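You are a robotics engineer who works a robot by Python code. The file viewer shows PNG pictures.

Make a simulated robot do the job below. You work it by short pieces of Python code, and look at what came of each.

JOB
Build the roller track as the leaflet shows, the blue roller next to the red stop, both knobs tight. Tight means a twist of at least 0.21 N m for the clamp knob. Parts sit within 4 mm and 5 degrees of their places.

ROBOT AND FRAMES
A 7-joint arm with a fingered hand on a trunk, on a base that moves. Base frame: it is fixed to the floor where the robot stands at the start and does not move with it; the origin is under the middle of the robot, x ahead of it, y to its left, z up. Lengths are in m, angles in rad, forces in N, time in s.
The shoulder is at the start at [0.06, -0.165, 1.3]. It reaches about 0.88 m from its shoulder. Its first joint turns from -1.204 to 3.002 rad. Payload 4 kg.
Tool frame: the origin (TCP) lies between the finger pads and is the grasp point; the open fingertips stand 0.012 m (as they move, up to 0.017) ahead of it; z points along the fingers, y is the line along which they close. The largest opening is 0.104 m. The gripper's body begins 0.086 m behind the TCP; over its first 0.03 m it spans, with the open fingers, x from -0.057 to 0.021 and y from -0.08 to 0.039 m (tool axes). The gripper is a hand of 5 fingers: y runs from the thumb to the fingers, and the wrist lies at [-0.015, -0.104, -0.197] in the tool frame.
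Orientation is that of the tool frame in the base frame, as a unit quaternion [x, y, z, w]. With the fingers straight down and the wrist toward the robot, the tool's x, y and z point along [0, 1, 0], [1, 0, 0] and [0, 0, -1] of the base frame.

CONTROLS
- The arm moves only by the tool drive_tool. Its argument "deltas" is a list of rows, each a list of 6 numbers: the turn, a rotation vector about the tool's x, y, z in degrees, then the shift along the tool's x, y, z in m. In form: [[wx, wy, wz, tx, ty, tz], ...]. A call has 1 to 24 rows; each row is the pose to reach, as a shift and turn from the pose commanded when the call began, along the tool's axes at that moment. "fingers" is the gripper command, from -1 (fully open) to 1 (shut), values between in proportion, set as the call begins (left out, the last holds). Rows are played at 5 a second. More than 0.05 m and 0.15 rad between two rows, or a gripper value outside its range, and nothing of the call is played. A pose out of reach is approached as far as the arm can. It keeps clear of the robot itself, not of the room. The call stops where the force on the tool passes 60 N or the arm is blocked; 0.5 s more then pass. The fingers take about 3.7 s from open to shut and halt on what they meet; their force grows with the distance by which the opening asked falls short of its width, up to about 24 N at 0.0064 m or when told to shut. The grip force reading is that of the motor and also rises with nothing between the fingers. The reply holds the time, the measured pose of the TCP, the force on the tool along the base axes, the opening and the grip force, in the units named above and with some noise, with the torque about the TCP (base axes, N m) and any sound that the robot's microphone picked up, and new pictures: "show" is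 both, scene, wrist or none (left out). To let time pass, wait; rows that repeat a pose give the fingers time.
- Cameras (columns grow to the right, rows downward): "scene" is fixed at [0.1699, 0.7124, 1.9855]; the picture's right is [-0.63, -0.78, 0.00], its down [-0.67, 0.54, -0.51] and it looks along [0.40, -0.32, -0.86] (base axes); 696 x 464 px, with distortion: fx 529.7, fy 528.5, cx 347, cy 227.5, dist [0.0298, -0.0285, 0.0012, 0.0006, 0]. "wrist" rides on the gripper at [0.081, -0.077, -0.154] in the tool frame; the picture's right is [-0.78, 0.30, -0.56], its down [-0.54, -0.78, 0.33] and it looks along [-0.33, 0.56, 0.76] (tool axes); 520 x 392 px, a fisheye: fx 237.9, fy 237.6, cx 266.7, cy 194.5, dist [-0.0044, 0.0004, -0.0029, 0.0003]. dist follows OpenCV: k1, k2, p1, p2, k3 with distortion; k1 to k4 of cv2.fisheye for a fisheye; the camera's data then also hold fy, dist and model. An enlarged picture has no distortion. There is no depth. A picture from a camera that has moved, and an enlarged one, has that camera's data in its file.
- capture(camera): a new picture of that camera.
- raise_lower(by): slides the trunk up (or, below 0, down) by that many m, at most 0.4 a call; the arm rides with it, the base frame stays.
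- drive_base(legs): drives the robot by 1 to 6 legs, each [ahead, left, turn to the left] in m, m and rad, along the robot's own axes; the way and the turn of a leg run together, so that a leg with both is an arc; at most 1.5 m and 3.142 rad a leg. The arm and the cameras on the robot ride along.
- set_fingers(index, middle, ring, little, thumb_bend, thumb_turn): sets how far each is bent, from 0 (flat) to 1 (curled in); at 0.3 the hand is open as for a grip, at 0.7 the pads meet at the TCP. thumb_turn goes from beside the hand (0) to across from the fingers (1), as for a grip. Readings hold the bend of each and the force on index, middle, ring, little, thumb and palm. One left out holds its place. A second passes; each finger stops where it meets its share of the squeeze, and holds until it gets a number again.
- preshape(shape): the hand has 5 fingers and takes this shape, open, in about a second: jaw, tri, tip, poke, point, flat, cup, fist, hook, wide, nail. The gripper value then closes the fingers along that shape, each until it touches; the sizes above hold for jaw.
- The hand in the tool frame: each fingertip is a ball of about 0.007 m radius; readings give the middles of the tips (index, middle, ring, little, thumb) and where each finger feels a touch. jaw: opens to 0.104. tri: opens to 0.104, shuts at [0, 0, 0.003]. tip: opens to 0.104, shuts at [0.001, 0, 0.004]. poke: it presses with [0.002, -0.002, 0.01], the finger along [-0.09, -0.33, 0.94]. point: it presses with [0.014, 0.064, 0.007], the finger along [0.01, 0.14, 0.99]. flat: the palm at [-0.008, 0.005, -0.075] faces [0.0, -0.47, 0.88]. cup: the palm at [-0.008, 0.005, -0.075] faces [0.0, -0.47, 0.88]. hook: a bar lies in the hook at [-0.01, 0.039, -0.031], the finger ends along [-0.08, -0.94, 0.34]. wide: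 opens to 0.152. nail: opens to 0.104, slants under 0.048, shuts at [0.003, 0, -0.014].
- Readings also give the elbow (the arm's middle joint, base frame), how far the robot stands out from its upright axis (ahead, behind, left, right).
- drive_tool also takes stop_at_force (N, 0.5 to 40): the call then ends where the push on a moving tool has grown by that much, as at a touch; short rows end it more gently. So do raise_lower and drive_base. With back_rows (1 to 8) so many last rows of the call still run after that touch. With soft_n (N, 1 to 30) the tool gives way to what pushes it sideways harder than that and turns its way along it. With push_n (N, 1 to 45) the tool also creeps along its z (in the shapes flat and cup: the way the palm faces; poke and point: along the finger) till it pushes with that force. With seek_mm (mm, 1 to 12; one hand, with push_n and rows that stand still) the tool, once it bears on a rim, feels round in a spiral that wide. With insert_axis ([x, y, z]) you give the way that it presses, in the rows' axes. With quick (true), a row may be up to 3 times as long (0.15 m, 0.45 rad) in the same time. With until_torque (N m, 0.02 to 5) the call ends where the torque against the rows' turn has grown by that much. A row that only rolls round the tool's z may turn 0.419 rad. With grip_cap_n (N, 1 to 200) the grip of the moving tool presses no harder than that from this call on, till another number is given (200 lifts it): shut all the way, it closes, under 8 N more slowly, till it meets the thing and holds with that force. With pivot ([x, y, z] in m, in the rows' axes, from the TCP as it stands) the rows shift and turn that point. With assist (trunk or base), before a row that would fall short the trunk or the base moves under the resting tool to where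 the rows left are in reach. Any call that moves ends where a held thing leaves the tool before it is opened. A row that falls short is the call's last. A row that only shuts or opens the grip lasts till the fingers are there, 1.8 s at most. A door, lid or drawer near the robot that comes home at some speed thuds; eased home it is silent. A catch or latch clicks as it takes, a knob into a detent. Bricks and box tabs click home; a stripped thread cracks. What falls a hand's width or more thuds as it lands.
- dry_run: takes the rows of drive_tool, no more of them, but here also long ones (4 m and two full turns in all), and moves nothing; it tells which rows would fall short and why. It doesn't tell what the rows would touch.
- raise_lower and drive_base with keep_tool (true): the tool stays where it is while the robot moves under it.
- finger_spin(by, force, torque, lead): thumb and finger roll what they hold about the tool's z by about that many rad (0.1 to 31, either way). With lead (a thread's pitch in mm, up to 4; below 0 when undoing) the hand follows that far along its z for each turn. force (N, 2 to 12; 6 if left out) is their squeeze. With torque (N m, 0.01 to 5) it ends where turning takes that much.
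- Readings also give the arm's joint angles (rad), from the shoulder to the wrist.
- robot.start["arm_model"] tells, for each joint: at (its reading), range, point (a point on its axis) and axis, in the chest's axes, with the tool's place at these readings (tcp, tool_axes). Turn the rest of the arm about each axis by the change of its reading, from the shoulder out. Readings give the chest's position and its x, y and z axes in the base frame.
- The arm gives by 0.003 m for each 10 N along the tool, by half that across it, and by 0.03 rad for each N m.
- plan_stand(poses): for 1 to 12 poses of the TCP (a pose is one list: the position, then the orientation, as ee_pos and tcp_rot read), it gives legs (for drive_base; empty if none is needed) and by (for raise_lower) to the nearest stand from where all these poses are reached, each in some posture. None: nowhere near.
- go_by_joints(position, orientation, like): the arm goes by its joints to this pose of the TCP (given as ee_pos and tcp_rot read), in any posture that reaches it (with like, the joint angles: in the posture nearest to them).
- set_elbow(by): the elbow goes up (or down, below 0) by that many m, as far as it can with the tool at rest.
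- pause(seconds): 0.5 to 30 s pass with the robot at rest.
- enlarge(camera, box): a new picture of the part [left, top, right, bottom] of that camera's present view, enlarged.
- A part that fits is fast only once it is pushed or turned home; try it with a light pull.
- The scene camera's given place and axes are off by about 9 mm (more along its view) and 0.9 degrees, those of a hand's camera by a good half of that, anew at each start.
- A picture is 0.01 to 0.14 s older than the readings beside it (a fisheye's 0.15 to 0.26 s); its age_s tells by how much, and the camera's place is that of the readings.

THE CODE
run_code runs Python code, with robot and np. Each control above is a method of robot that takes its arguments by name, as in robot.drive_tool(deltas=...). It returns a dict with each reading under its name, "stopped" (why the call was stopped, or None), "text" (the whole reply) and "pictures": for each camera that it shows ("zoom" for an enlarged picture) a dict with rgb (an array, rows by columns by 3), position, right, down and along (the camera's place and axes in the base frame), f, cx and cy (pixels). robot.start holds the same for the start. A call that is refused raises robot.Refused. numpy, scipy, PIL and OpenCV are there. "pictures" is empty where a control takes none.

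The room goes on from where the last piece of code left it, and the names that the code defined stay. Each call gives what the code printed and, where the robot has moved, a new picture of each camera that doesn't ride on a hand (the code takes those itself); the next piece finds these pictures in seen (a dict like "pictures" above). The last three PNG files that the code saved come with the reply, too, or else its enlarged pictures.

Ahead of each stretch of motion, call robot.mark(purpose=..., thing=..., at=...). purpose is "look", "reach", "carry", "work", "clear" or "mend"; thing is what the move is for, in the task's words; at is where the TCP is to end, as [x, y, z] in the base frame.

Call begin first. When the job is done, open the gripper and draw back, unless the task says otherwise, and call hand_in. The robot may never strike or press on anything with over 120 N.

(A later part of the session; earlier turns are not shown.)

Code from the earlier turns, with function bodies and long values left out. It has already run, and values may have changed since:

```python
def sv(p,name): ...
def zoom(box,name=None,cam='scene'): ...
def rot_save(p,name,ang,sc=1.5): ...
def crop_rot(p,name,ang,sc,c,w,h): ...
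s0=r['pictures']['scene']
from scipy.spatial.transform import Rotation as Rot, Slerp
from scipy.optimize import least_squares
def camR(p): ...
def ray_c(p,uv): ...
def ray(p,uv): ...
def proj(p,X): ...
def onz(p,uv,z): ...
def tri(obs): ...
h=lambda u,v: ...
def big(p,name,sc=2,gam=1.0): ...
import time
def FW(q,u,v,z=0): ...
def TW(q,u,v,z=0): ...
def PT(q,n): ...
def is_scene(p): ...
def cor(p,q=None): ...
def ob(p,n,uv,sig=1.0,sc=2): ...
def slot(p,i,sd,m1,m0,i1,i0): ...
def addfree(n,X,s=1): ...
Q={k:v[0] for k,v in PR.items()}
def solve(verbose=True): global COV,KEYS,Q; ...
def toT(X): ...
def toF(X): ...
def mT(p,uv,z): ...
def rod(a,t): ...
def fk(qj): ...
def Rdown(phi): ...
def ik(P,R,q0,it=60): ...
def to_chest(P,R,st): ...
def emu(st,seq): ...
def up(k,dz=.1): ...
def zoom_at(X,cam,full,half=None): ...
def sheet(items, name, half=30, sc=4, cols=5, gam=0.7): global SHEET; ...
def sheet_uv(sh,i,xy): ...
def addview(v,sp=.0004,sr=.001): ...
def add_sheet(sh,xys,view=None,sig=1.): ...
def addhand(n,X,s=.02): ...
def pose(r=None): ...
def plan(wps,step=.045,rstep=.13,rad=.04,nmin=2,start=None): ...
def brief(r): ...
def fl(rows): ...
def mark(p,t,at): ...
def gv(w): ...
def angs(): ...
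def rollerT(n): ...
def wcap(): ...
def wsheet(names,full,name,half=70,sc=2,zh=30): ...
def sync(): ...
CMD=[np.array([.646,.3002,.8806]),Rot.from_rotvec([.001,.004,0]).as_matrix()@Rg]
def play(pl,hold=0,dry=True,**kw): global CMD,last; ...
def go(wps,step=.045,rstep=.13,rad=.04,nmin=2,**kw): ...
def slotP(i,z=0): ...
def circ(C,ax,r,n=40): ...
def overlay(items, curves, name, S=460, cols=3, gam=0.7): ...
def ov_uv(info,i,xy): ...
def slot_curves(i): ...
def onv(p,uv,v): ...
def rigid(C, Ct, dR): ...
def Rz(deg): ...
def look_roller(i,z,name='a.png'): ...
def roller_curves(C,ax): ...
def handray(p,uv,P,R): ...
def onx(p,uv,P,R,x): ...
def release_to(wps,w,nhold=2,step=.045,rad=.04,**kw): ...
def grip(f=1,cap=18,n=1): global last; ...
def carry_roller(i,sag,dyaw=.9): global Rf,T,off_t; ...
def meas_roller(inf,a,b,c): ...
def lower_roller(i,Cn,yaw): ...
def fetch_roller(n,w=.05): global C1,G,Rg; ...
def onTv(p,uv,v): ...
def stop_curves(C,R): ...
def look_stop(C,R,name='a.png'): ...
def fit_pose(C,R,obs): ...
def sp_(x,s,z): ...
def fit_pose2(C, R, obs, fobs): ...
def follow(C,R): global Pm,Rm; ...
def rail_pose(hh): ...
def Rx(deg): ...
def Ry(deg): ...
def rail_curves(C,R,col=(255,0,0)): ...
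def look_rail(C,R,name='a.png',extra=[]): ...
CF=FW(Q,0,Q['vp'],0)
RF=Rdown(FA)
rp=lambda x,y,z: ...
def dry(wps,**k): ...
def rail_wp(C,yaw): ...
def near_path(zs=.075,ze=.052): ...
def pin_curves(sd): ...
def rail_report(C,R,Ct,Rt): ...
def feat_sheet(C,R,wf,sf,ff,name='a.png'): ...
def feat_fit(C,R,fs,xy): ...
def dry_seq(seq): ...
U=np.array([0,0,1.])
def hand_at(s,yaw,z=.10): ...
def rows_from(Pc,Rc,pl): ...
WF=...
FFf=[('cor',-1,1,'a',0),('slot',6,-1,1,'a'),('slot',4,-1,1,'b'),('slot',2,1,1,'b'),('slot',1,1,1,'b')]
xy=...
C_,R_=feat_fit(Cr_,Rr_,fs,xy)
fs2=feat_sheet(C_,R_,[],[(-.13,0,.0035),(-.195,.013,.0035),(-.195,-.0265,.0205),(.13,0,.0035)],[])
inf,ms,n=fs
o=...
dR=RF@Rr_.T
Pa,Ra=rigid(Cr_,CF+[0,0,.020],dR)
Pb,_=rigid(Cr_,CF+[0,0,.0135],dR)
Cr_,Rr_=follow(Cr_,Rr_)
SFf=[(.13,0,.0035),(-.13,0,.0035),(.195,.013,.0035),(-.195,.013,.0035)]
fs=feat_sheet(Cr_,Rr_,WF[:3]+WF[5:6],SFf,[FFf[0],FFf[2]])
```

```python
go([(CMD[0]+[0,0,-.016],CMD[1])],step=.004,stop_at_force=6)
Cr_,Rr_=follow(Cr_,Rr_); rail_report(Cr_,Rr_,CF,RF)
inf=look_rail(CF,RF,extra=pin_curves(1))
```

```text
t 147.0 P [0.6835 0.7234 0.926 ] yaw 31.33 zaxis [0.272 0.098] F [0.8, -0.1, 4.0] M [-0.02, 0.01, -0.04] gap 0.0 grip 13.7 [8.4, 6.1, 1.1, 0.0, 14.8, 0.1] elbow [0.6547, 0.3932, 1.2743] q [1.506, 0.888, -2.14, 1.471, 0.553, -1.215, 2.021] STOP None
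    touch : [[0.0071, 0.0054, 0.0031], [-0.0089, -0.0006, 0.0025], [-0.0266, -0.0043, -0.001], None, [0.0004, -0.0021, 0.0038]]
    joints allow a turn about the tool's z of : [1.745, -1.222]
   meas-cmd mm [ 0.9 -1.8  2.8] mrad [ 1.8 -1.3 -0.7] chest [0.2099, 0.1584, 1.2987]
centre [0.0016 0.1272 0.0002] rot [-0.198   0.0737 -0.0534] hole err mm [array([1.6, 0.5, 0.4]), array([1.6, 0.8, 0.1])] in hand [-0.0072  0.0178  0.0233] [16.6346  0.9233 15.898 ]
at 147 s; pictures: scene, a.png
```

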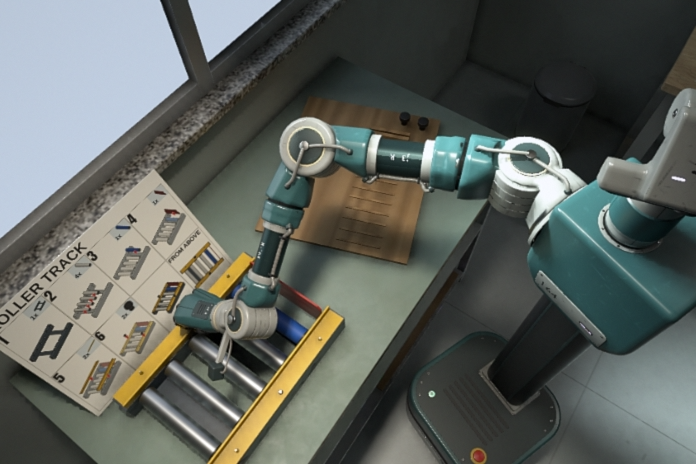

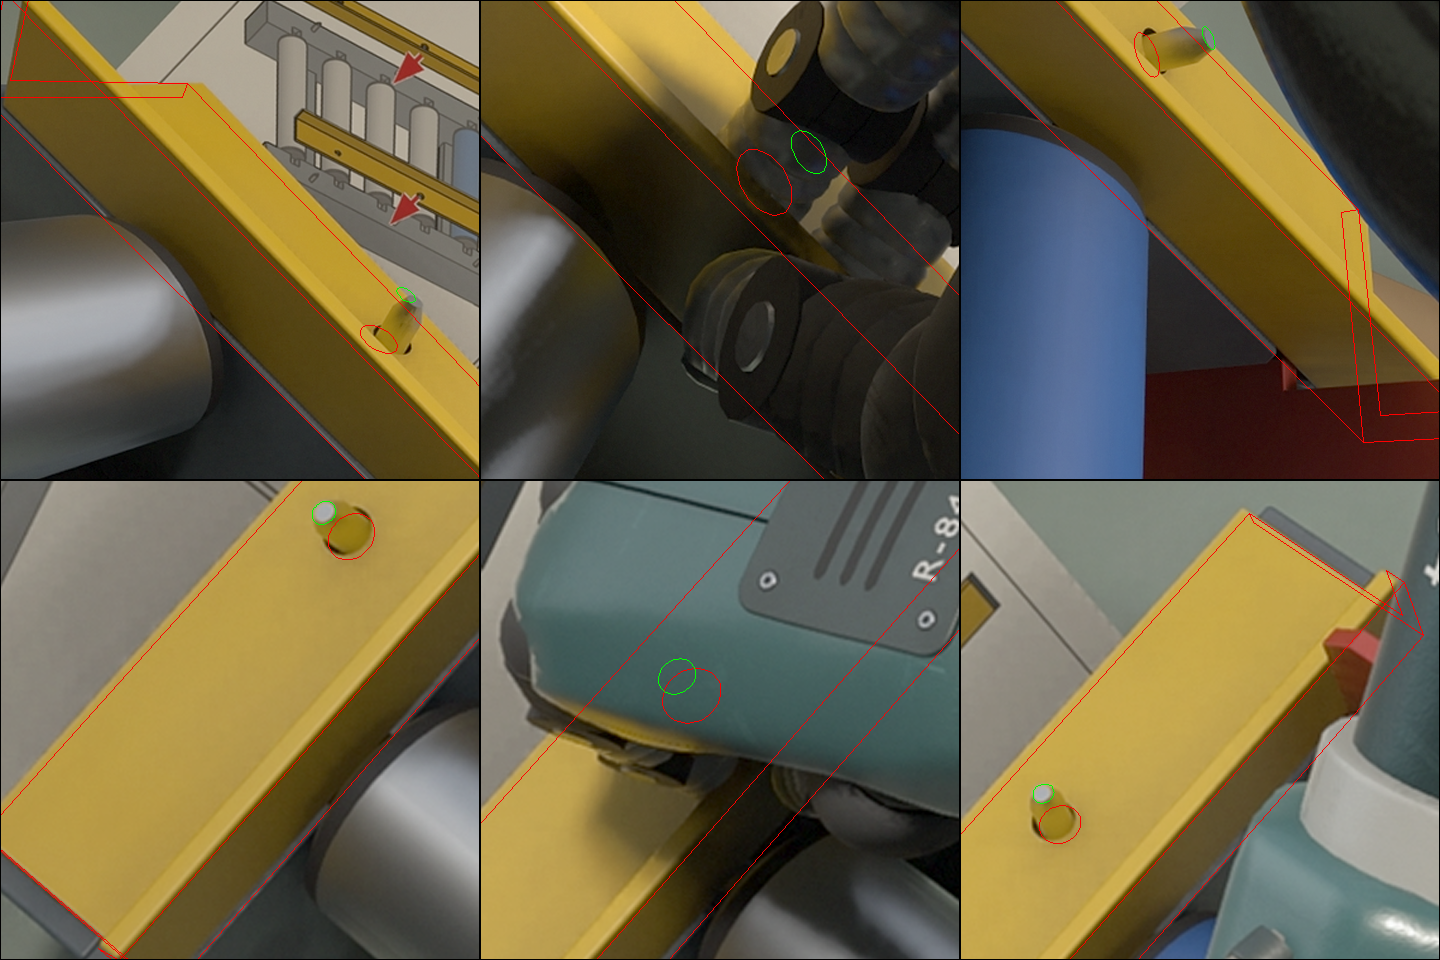

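```python
K1=PT(Q,('free','k1')); K2=PT(Q,('free','k2')); print(K1,K2)
def knob_curves(T,ax=np.array([0,1e-4,1.]),col=(255,0,0)): return [(circ(T-d*ax,ax,r),col) for d,r in [(0.001,.015),(.012,.015),(.03,.008)]]
p=zoom_at((K1+K2)/2,'scene',s0)
inf=overlay([(p,K1-.015*U,60),(p,K2-.015*U,60)],knob_curves(K1)+knob_curves(K2),'a.png',560,2,.45)
```

```text
[ 0.7989 -0.0547  0.8927] [0.8907 0.0007 0.8929]
at 147 s; pictures: a.png
```

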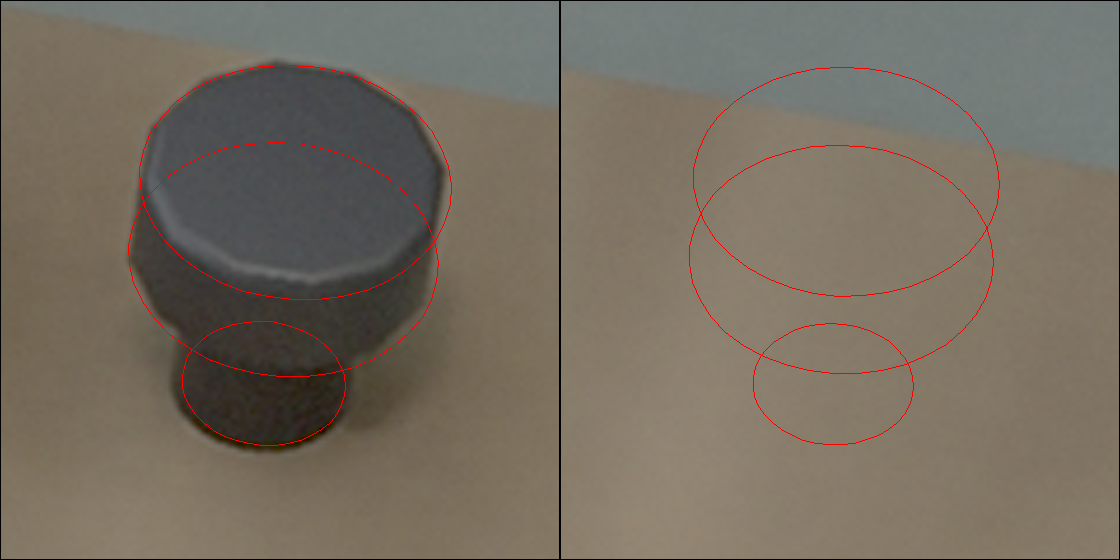

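```python
big(p,'a.png',1.6,.5); pk=p
```

```text
at 147 s; pictures: a.png
```

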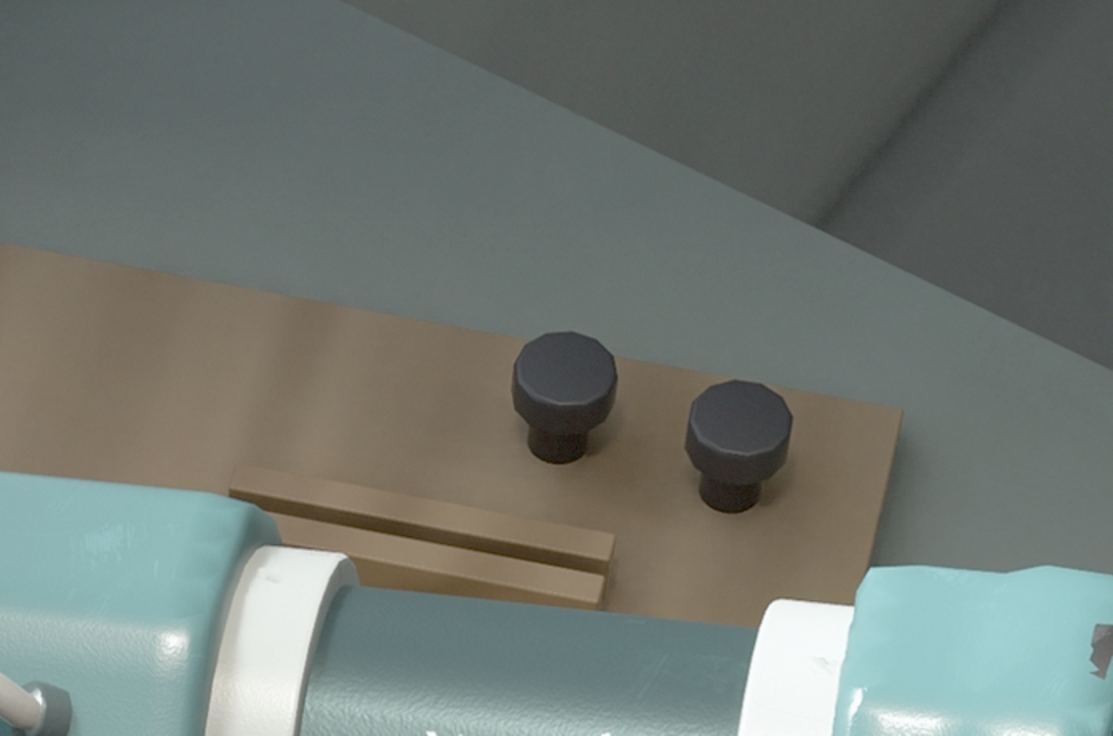

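```python
zk=Q['zt']+Q['th']+.030
K2=onz(cor(pk),(np.array([565.5,367.5])+.5)/1.6-.5,zk-.0003); K1b=onz(cor(pk),(np.array([740.5,417.5])+.5)/1.6-.5,zk-.0003); print(K2,K1b,K1)
KN=FW(Q,0,-Q['vp'],Q['hs']); KF=FW(Q,0,Q['vp'],Q['hs'])
Rk=Rdown(75); Rs_=Rdown(90)
up1=(CMD[0]+.06*U,Rdown(40)@Rx(-10))
print(dry_seq([(CMD[0]+.025*U,CMD[1]),up1,(K2+.11*U,Rk),(K2,Rk),(K2+.11*U,Rk),(KN+.09*U,Rs_),(KN+.02*U,Rs_),(KN+.09*U,Rs_),(K1+.11*U,Rk),(K1,Rk),(K1+.11*U,Rk),(KF+.09*U,Rs_),(KF+.02*U,Rs_)]))
THING='clamp knob'; mark('clear','yellow rail',up1[0])
release_to([(CMD[0]+.025*U,CMD[1]),(up1[0]+.015*U,up1[1])],.015,rad=.012)
mark('reach',THING,K2-.003*U)
last=robot.preshape(shape='tip'); print(last['fingertips'])
SAG_T=np.array([0,-.002,0])
go([(K2-SAG_T+.10*U,Rk),(K2-SAG_T+.025*U,Rk)],fingers=gv(.042),rad=.05)
print(last['text'])
w=wcap(); big(w,'b.png',2,.8)
pa=zoom_at(K2,'wrist',w,50); pb=zoom_at(K2,'scene',s0)
inf=overlay([(pa,K2,240),(pb,K2,120)],knob_curves(K2)+knob_curves(K1),'a.png',500,2,.5)
```

```text
[ 0.8453 -0.0302  0.8926] [ 0.7994 -0.0546  0.8926] [ 0.7989 -0.0547  0.8927]
every row is in reach
t 150.6 P [0.6829 0.7248 0.9984] yaw 40.00 zaxis [0.129 0.111] F [0.1, -0.3, 0.7] M [-0.04, 0.01, 0.0] gap 0.0149 grip 0.1 [0.0, 0.0, 0.0, 0.0, 0.0, 0.0] elbow [0.6812, 0.3474, 1.3088] q [1.688, 1.058, -2.107, 1.6, 0.696, -1.075, 1.724] STOP None
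    joints allow a turn about the tool's z of : [2.094, -0.873]
   meas-cmd mm [ 0.3 -0.4  0.2] mrad [-0.3  4.2  0.4] chest [0.2112, 0.1585, 1.3006]
[[0.0009, 0.0586, 0.0033], [-0.0088, -0.0036, -0.0446], [-0.0254, -0.0077, -0.0526], [-0.0375, -0.0093, -0.0586], [0.0003, -0.0582, 0.002]]
t 157.1 P [ 0.8443 -0.0298  0.9178] yaw 74.60 zaxis [-0.001  0.004] F [0.3, -0.2, 0.2] M [-0.01, 0.0, 0.0] gap 0.0418 grip 0.1 [0.0, 0.1, 0.0, 0.0, 0.0, 0.0] elbow [0.6059, -0.0542, 1.3339] q [1.339, 2.328, -2.546, 1.068, 0.188, 0.986, 0.998] STOP None
    joints allow a turn about the tool's z of : [4.189, -6.109]
   meas-cmd mm [-1.  -1.6  0.2] mrad [ 4.2  1.5 -7. ] chest [0.2111, 0.1533, 1.2987]
time: 157.1
ee_pos: [0.8443, -0.0298, 0.9178]
tcp_rot: [0.134, 0.991, 0.002, -0.001]
force: [0.3, -0.2, 0.2]
moment: [-0.01, 0.0, 0.0]
finger_gap: 0.0418
gripper_force: 0.1
shape: tip
bend: [0.54, 0.93, 0.95, 0.96, 0.55, 1.0]
finger forces: [0.0, 0.1, 0.0, 0.0, 0.0, 0.0]
fingertips: [[0.0011, 0.0278, 0.0039], [-0.0095, -0.0037, -0.0472], [-0.0252, -0.0071, -0.0563], [-0.0361, -0.0078, -0.061], [0.0001, -0.0292, 0.0026]]
joint angles: [1.339, 2.328, -2.546, 1.068, 0.188, 0.986, 0.998]
elbow: [0.6059, -0.0542, 1.3339]
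joints allow a turn about the tool's z of: [4.189, -6.109]
trunk travel left (down, up): [-0.795, 0.115]
robot x, y, heading: [0.2034, 0.1573, 1.463]
stands out: [0.24, 0.288, 0.24, 0.721]
chest position: [0.2111, 0.1533, 1.2987]
chest axes: [[0.1055, 0.9944, 0.0017], [-0.9944, 0.1055, 0.0044], [0.0042, -0.0022, 1.0]]
at 157 s; pictures: scene, b.png, a.png
```

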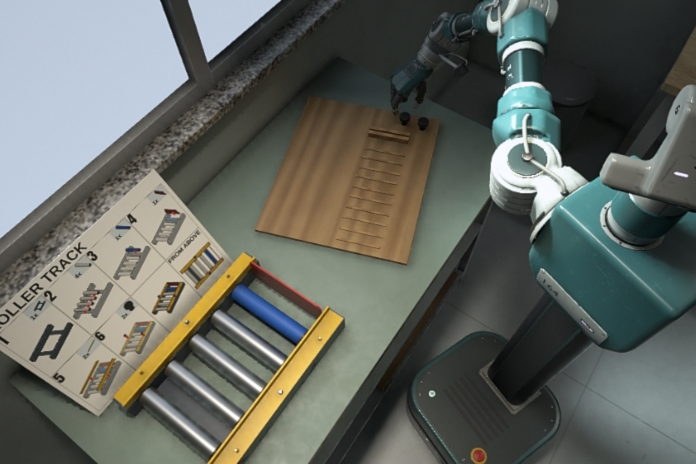

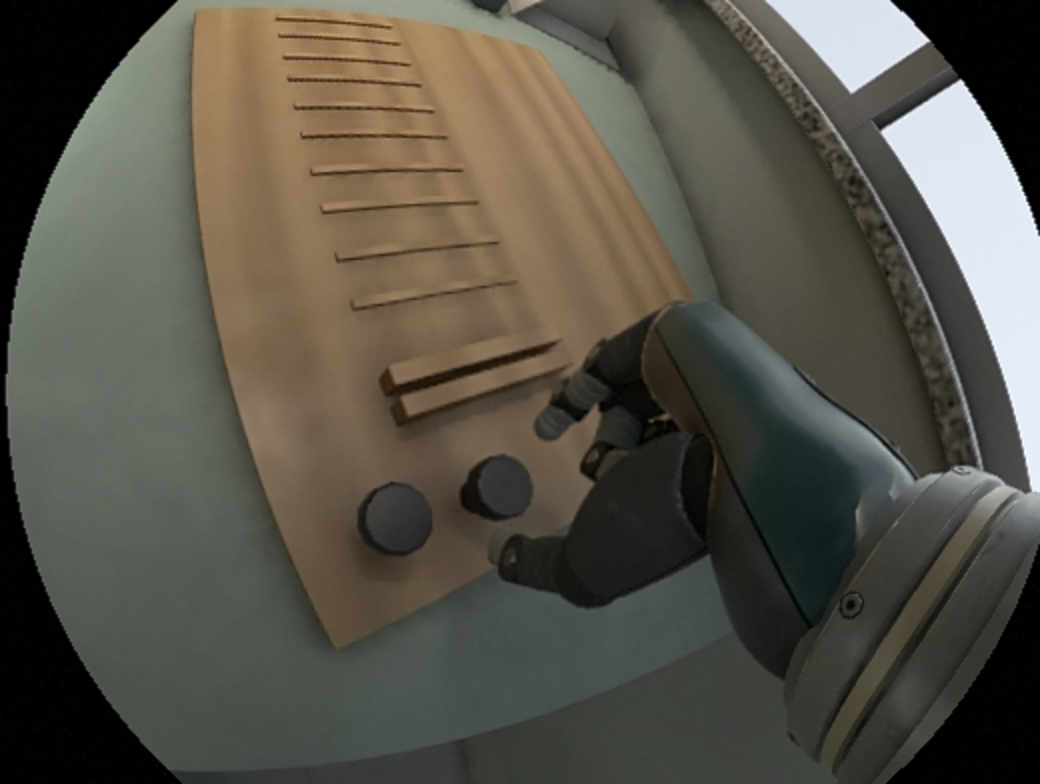

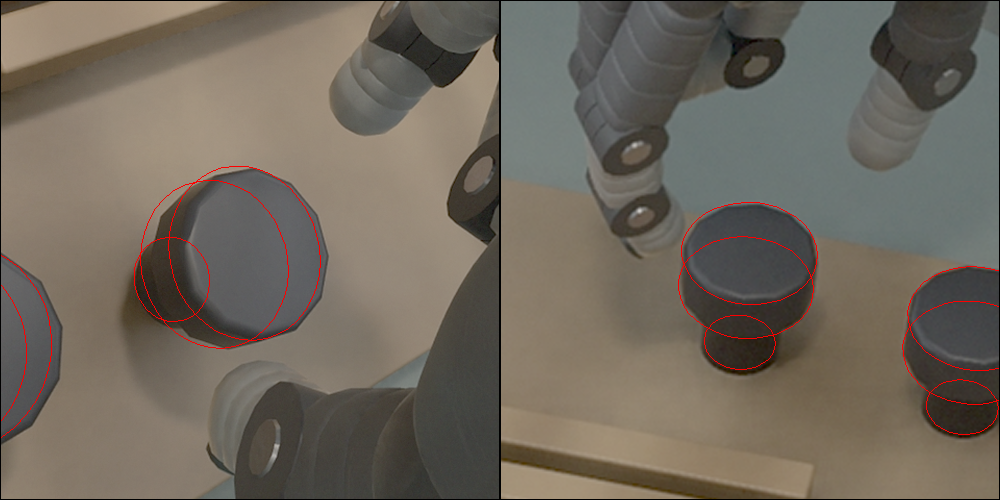

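```python
def knob_curves(T,ax=np.array([0,1e-4,1.]),col=(255,0,0)): return [(circ(T-d*ax,ax,r),col) for d,r in [(0.001,.0146),(.012,.0146),(.03,.0087)]]
Kw=onz(*ov_uv(inf,0,(256,254)),zk-.001); print(Kw-K2)
Kc=K2.copy(); Kc[:2]=.7*Kw[:2]+.3*K2[:2]
G=Kc-.003*U-Rk@[.0005,-.0005,0]; Pm,Rm=pose(); Tg=CMD[0]+G-Pm
go([(Tg+.014*U,Rk),(Tg,Rk)],step=.01,rad=.005)
print(Rk.T@(pose()[0]-G))
grip(1,10)
def look_knob(T,ax=np.array([0,1e-4,1.]),extra=[],name='a.png'):
    w=wcap(); X=T-.015*ax; pa=zoom_at(X,'wrist',w,43); pb=zoom_at(X,'scene',s0)
    return overlay([(pa,X,220),(pb,X,100)],knob_curves(T,ax)+extra,name,600,2,.5)
inf=look_knob(Kc)
```

```text
[ 0.0016 -0.0002 -0.0007]
t 158.6 P [ 0.8489 -0.0317  0.89  ] yaw 74.60 zaxis [-0.001  0.004] F [-0.4, 0.8, -0.7] M [-0.02, 0.02, 0.02] gap 0.0418 grip 0.2 [0.0, 0.0, 0.1, 0.0, 0.0, 0.0] elbow [0.6046, -0.0541, 1.3011] q [1.499, 2.342, -2.569, 0.981, 0.049, 0.984, 1.049] STOP None
    joints allow a turn about the tool's z of : [4.363, -1.047]
   meas-cmd mm [ 0.9 -3.3  0.5] mrad [ 4.2  1.5 -7. ] chest [0.2121, 0.1522, 1.3011]
[-0.0022 -0.0012 -0.0004]
t 160.3 P [ 0.8488 -0.0317  0.8902] yaw 74.60 zaxis [-0.001  0.004] F [0.1, 0.0, 0.0] M [0.03, 0.02, 0.01] gap 0.0248 grip 9.9 [8.8, 0.0, 0.0, 0.1, 8.9, 0.0] elbow [0.5997, -0.0575, 1.2995] q [1.497, 2.342, -2.567, 0.983, 0.049, 0.984, 1.049] STOP None
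    mean force : [-0.06, -0.05, 0.15]
    touch : [[0.0002, 0.0147, 0.0034], None, None, None, [0.0009, -0.0143, 0.0033]]
    joints allow a turn about the tool's z of : [4.363, -1.047]
[[0.0, 0.019, 0.0044], [-0.0089, -0.0035, -0.0521], [-0.0237, -0.0064, -0.0611], [-0.0367, -0.0084, -0.0659], [0.0006, -0.0184, 0.0024]]
at 160 s; pictures: scene, a.png
```

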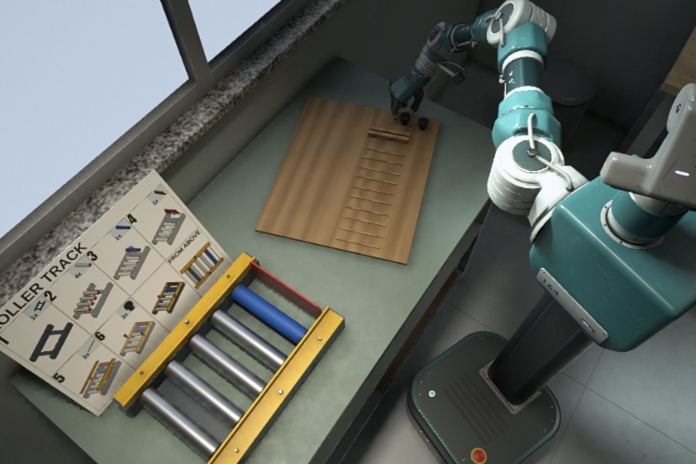

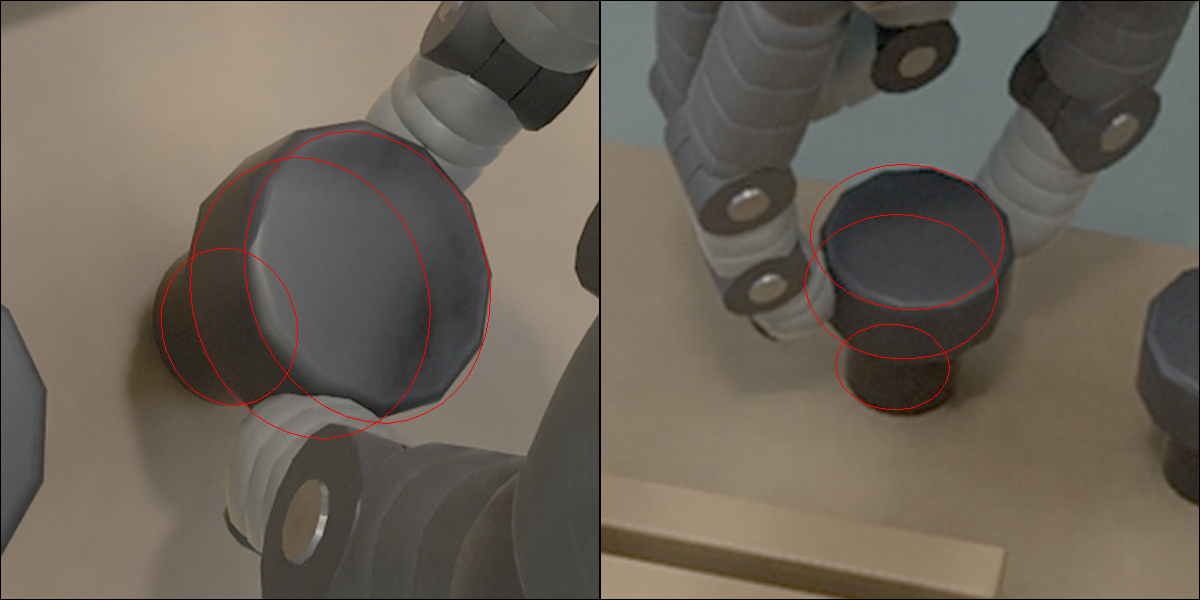

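```python
Pm,Rm=pose(); kt=np.array([.0025,0.0003,-.0027])   # knob top in the hand
SAG_F=np.array([.001,-.0015,.0008])
T=KN+(.030+.010)*U-Rs_@kt-SAG_F
W=[(CMD[0]+.05*U,CMD[1]),(CMD[0]+(T-CMD[0])*[.25,.25,0]+.125*U,Rdown(79)),(T+.055*U,Rs_),(T,Rs_)]
print(dry(W))
mark('carry',THING,T-.012*U)
go(W,rad=.045)
Pm,Rm=pose(); Kt=Pm+Rm@kt; print(toF(Kt),last['fingertips'])
def stud_curves(S): return [(circ(S,np.array([0,1e-4,1.]),.003),(0,255,0))]
inf=look_knob(Kt,extra=stud_curves(KN))
```

```text
(22, 'every row is in reach')
t 165.8 P [0.4625 0.6645 0.9587] yaw 89.89 zaxis [0.    0.002] F [-0.7, -0.4, -0.1] M [0.0, 0.02, -0.03] gap 0.0248 grip 10.0 [9.0, 0.0, 0.0, 0.1, 8.9, 0.0] elbow [0.646, 0.2914, 1.1132] q [0.508, 0.901, -0.67, 1.965, 0.628, -1.216, 0.661] STOP None
    touch : [[0.0, 0.0151, 0.0039], None, None, None, [0.0008, -0.0144, 0.0024]]
    joints allow a turn about the tool's z of : [2.269, -3.491]
   meas-cmd mm [-1.2 -1.7  1. ] mrad [ 2. -0. -2.] chest [0.2098, 0.1579, 1.3012]
[-0.0004 -0.1288  0.0525] [[0.0, 0.019, 0.0044], [-0.0078, -0.002, -0.0581], [-0.0245, -0.0042, -0.0666], [-0.0378, -0.0061, -0.0705], [0.0006, -0.0184, 0.0024]]
at 166 s; pictures: scene, a.png
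```

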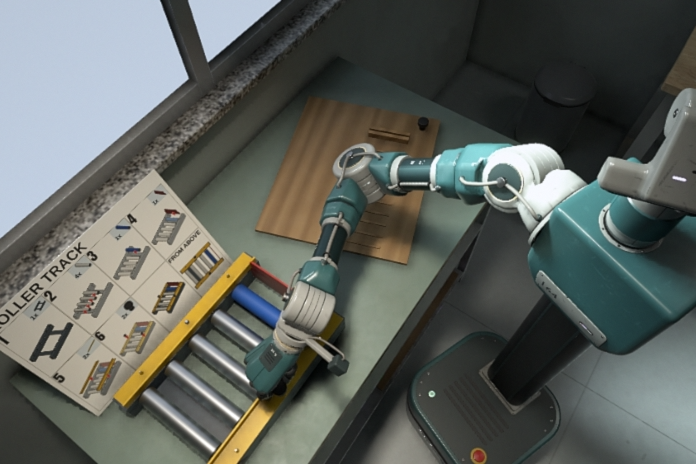

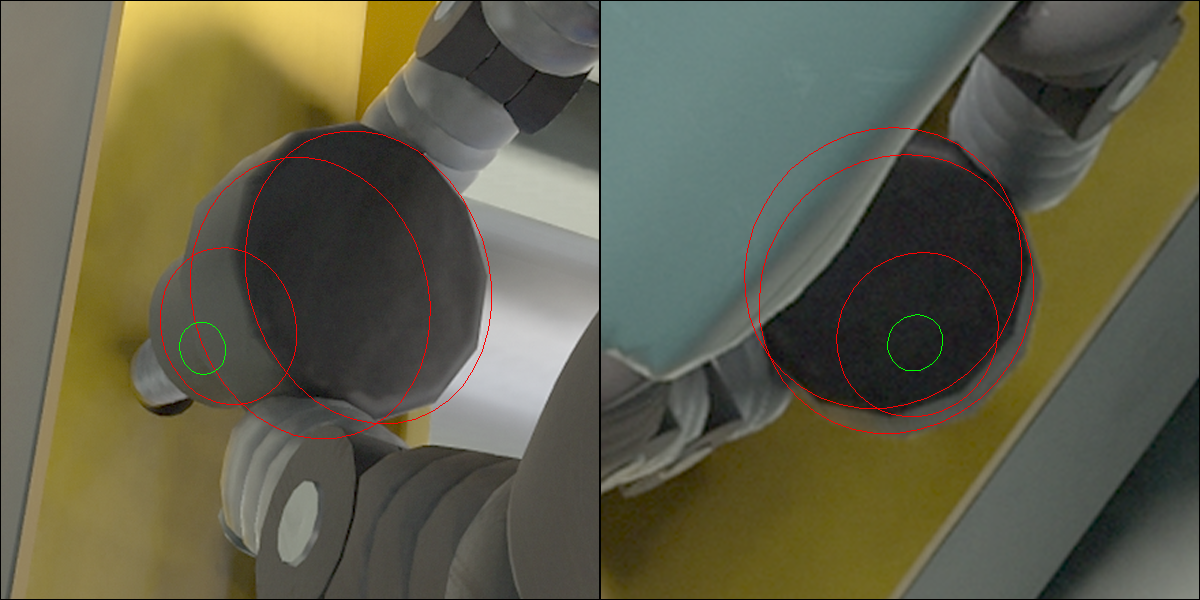

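```python
def frame_sheet(ff,name='b.png'):
    w=wcap(); its=[(zoom_at(PT(Q,n),'wrist',w,30),PT(Q,n),70) for n in ff]
    return overlay(its,[(circ(PT(Q,n),np.array([0,1e-3,1.]),.0004),(0,255,0)) for n in ff],name,280,5,.7),ff
ffs=frame_sheet([('pin',1,-1),('pin',-1,-1),('pin',1,1),('cor',-1,-1,'c',0)])
w=wcap(); big(w,'c.png',2,.8)
X=Kt-.012*U; pa=zoom_at(X,'wrist',w,32); pb=zoom_at(X,'scene',s0)
inf=overlay([(pa,X,215),(pb,X,65)],[],'a.png',690,2,.5)
```

```text
at 166 s; pictures: b.png, c.png, a.png
```

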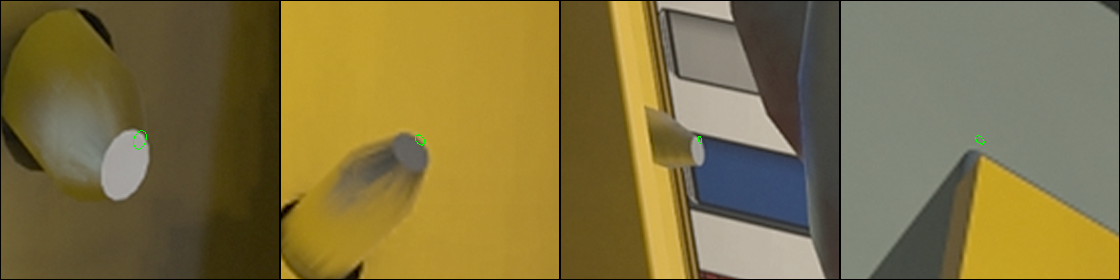

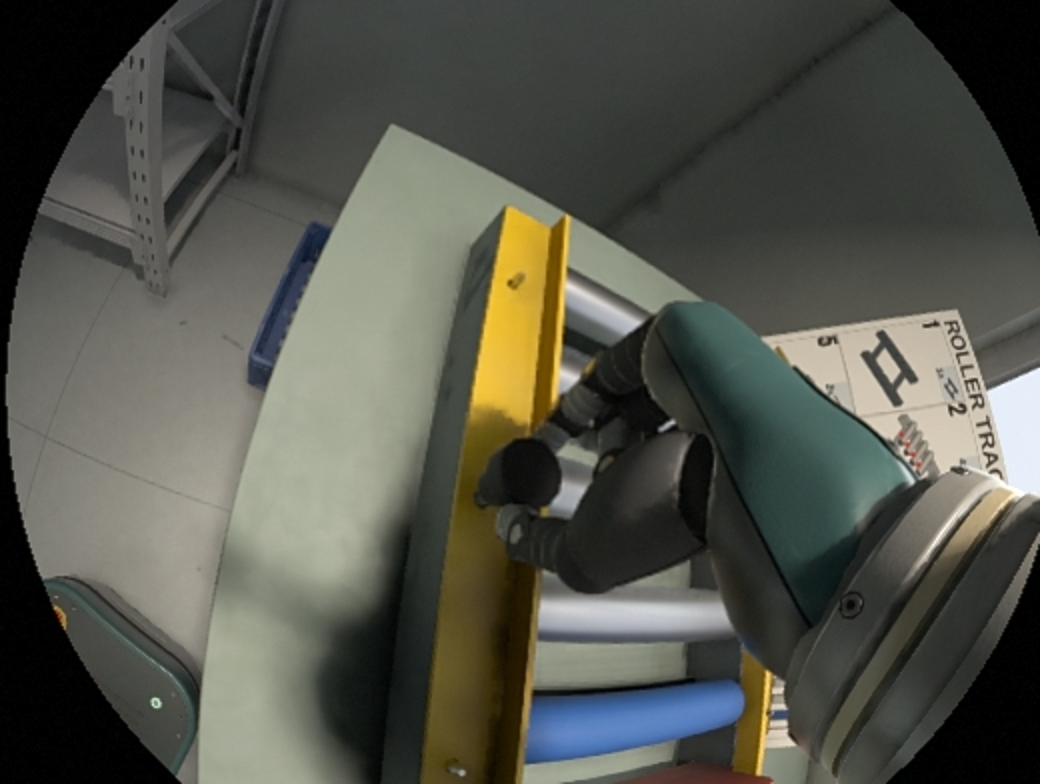

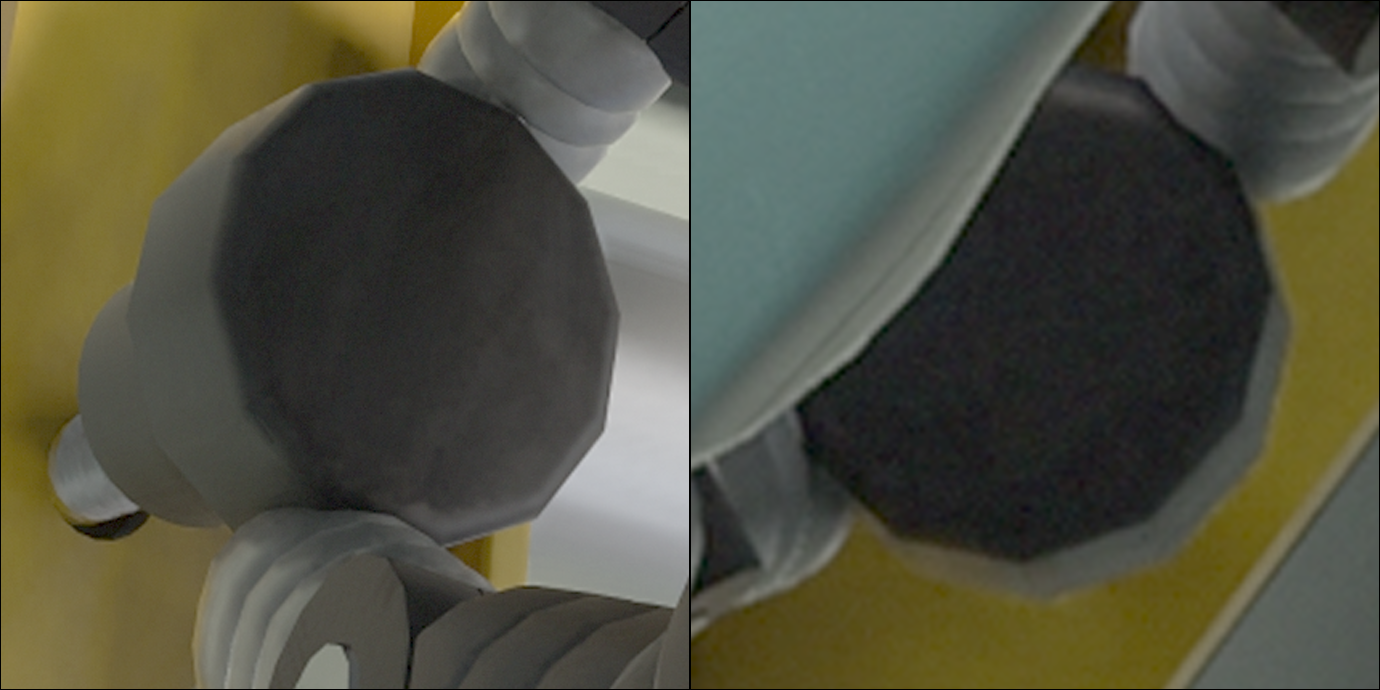

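```python
def fit_knob(T,inf,pts,ffs,fxy,rs=None):
    def adj(c,x):
        if c['position'][2]>1.9: return c
        d=dict(c); d['position']=c['position']+x[5:8]; d['right'],d['down'],d['along']=(Rot.from_rotvec(x[8:11]).as_matrix()@camR(c)).T; return d
    ob_=[(ov_uv(inf,i,a),k) for (i,k),L in pts.items() for a in L]; fo=[(ov_uv(ffs[0],i,a),ffs[1][i]) for i,a in fxy.items()]
    def f(x):
        ax=np.array([x[3],x[4],1]); ax/=np.linalg.norm(ax); out=[]
        for (c,uv),k in ob_:
            dd,r={'top':(.0008,.015+x[11]),'low':(.012+x[13],.015+x[11]),'stem':(.03,.009+x[12])}[k]; C=T+x[:3]-dd*ax
            o,d=ray(adj(c,x),uv); X=o+d*((C-o)@ax)/(d@ax); out.append([(np.linalg.norm(X-C)-r)/.00015])
        for (c,uv),n in fo: out.append((proj(adj(c,x),PT(Q,n))[0]-uv)/1.5)
        return np.concatenate(out+[x[3:5]/.03,x[5:8]/.001,x[8:11]/.002,x[11:13]/.0002,[x[13]/.0005]])
    r=least_squares(f,np.zeros(14),x_scale=.01); x=r.x; ax=np.array([x[3],x[4],1]); ax/=np.linalg.norm(ax)
    print('res',r.fun.round(1),'sd',(np.sqrt(np.diag(np.linalg.inv(r.jac.T@r.jac)))[:5]*1000).round(1))
    print('top',toF(T+x[:3]),'bottom',toF(T+x[:3]-.03*ax),'tilt deg',np.degrees(ax[:2])); return T+x[:3],ax
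Kt,kax=fit_knob(Kt,inf,{(0,'top'):[(413,68),(515,114),(587,203),(620,316),(604,428),(541,517)],(0,'low'):[(226,127),(154,200),(126,318),(156,446)],(0,'stem'):[(100,318),(79,385),(92,455),(140,507),(200,526)],
 (1,'top'):[(1140,77),(1234,160)],(1,'low'):[(1294,322),(1268,455),(1174,558),(1047,602),(922,576)]},ffs,{0:(125,164),1:(411,151),2:(698,150),3:(972,148)})
print(Q['vp'],Q['hs'])
```

```text
res [-0.   0.3  0.2 -0.  -1.  -0.1  1.5  0.4 -0.4  0.4 -1.1 -0.3  1.3 -0.1 -0.6  0.6 -0.4 -0.5  0.3 -0.9 -0.8 -0.2 -0.7 -0.9 -0.9 -1.1  0.2  0.6 -0.6 -0.1 -0.7
  0.4  0.8  0.5  0.   1.   0.2  0.7 -1.1 -1.  -1. ] sd [0.2 0.1 0.4 8.8 9. ]
top [-0.0007 -0.1306  0.0547] bottom [-0.0001 -0.1301  0.0247] tilt deg [-1.1429  0.7626]
0.12658348357518134 0.012229820701337197
at 166 s; pictures: none, as the robot has not moved
```

```python
dR=Rot.from_rotvec(np.cross(kax,U)*.7).as_matrix(); Kb=Kt-.03*kax
Pa,Ra=rigid(Kb,KN+.007*U,dR); Pb,_=rigid(Kb,KN+.0025*U,dR)
go([(Pa,Ra),(Pb,Ra)],step=.004,rad=.002)
Rk_=Rot.from_rotvec(np.cross(U,kax)).as_matrix(); Kt,Rk_=follow(Kt,Rk_); kax=Rk_[:,2]; print(toF(Kt),toF(Kt-.03*kax),np.degrees(kax[:2]))
def look_knob2(ff):
    w=wcap(); X=Kt-.012*U; pa=zoom_at(X,'wrist',w,32); pb=zoom_at(X,'scene',s0)
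    cv=[(circ(Kt-d*kax,kax,r),(255,0,0)) for d,r in [(0.0008,.015),(.012,.015),(.03,.009)]]
    return overlay([(pa,X,215),(pb,X,65)],[],'a.png',690,2,.5),frame_sheet(ff)
inf,ffs=look_knob2([('pin',1,-1),('pin',-1,-1),('pin',1,1),('cor',-1,-1,'c',0)])
```

```text
t 167.1 P [0.4674 0.6655 0.9474] yaw 90.00 zaxis [-0.014  0.006] F [-0.1, -0.7, 0.3] M [0.01, 0.0, -0.02] gap 0.0237 grip 9.7 [8.8, 0.1, 0.0, 0.1, 8.7, 0.0] elbow [0.6441, 0.2841, 1.112] q [0.482, 0.906, -0.667, 1.943, 0.627, -1.166, 0.656] STOP None
    touch : [[0.0009, 0.0139, 0.0047], None, None, None, [-0.0002, -0.0153, 0.0026]]
    joints allow a turn about the tool's z of : [1.222, -3.491]
   meas-cmd mm [-0.1 -1.3 -0.3] mrad [-3.3  0.   0. ] chest [0.2098, 0.158, 1.3012]
[-0.0003 -0.1255  0.0434] [-0.     -0.1254  0.0134] [-0.3424  0.5311]
at 167 s; pictures: scene, a.png, b.png
```

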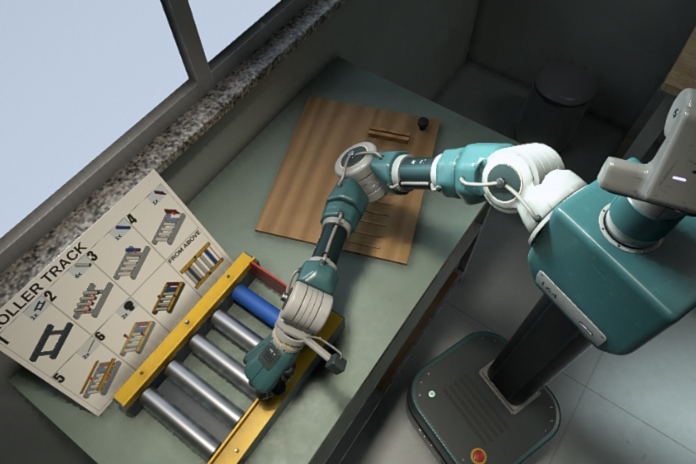

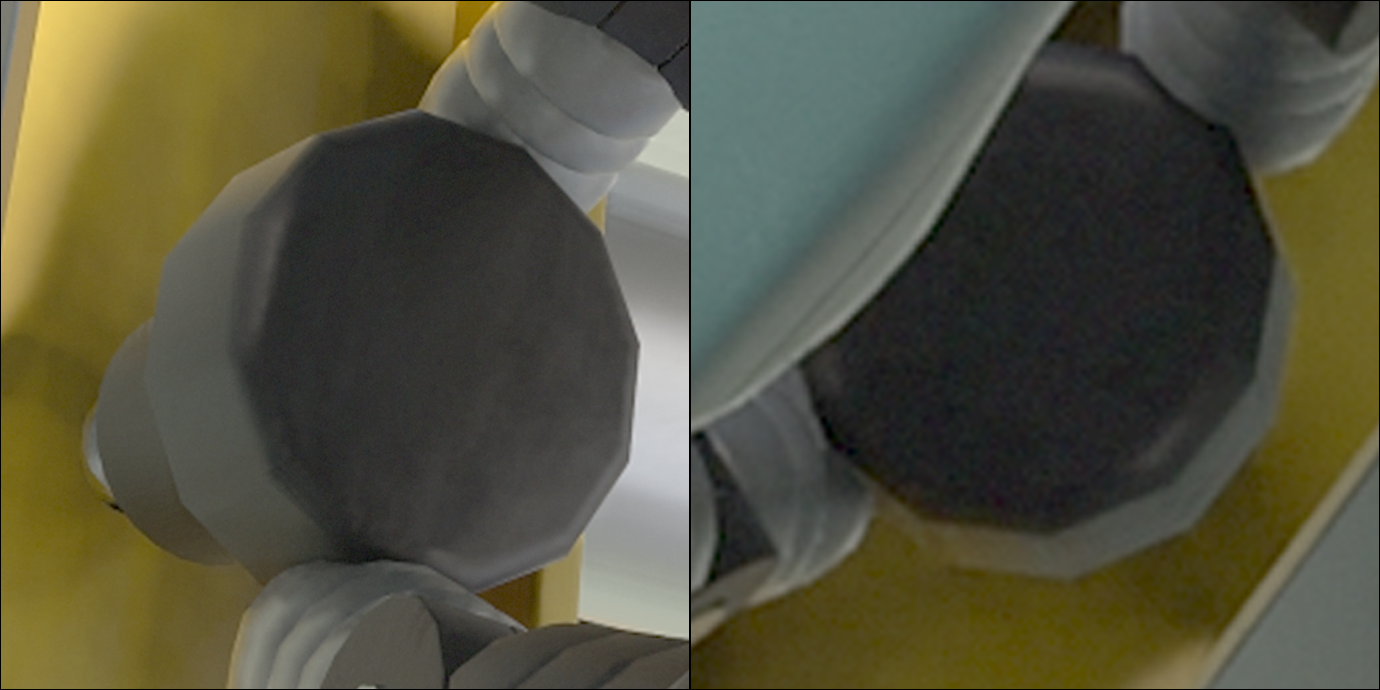

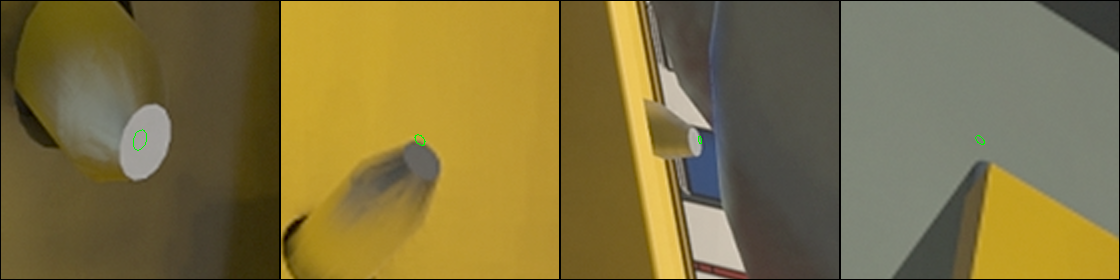

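```python
Kt,kax=fit_knob(Kt,inf,{(0,'top'):[(419,109),(524,147),(602,232),(640,345),(629,460),(569,553)],(0,'low'):[(233,177),(166,254),(143,372),(180,500)],(0,'stem'):[(120,352),(96,425),(108,490),(160,545),(215,564)],
 (1,'top'):[(1131,55),(1230,128)],(1,'low'):[(1298,288),(1278,418),(1194,528),(1068,579),(940,560)]},ffs,{0:(145,142),1:(422,161),2:(694,141),3:(982,160)})
```

```text
res [-1.3 -0.5  0.7  0.8 -0.   0.3 -0.1 -0.6 -0.6 -0.  -1.   0.2  1.5 -0.8 -0.6 -1.5 -0.1  0.5  0.7  1.1  0.2 -0.   1.4  0.9  0.9  1.  -0.1 -0.1  0.8  0.   0.1
  0.5 -1.6  0.8  1.2 -0.7 -0.5 -0.5 -0.7 -0.9  0. ] sd [0.2 0.1 0.4 9.1 8.9]
top [ 0.0007 -0.126   0.0445] bottom [ 0.0011 -0.1262  0.0145] tilt deg [0.1951 0.8155]
at 167 s; pictures: none, as the robot has not moved
```

```python
Kb=Kt-.03*kax; I3=np.eye(3)
Pa,Ra=rigid(Kb,KN+.0015*U,I3); Pb,_=rigid(Kb,KN-.007*U,I3)
go([(Pa,Ra),(Pb,Ra)],step=.0012,rad=.0005,stop_at_force=2.5)
Rk_=Rot.from_rotvec(np.cross(U,kax)).as_matrix(); Kt,Rk_=follow(Kt,Rk_); kax=Rk_[:,2]; print(toF(Kt),toF(Kt-.03*kax),np.degrees(kax[:2]))
inf,ffs=look_knob2([('pin',1,-1),('pin',-1,-1),('pin',1,1),('cor',-1,-1,'c',0)])
```

```text
t 168.7 P [0.468  0.6651 0.9449] yaw 90.00 zaxis [-0.014  0.006] F [-0.8, -1.8, -1.2] M [-0.05, 0.0, 0.02] gap 0.0236 grip 10.2 [8.8, 0.0, 0.0, 0.0, 9.2, 0.0] elbow [0.6474, 0.2888, 1.1101] q [0.478, 0.902, -0.668, 1.937, 0.621, -1.161, 0.654] STOP stopped in row 6: the force on the tool changed by as much as was asked; the commanded pose now lies on the row's line, as far along as the tool got
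    touch : [[0.0015, 0.0135, 0.004], None, None, None, [0.0003, -0.0138, 0.0034]]
    joints allow a turn about the tool's z of : [1.222, -3.491]
    stopped in row 6 : the force on the tool changed by as much as was asked; the commanded pose now lies on the row's line, as far along as the tool got
   meas-cmd mm [-0.1 -1.3 -0.3] mrad [-3.3  0.   0. ] chest [0.2095, 0.158, 1.3012]
[ 0.0013 -0.1255  0.042 ] [ 0.0017 -0.1258  0.012 ] [0.1951 0.8155]
at 169 s; pictures: scene, a.png, b.png
```

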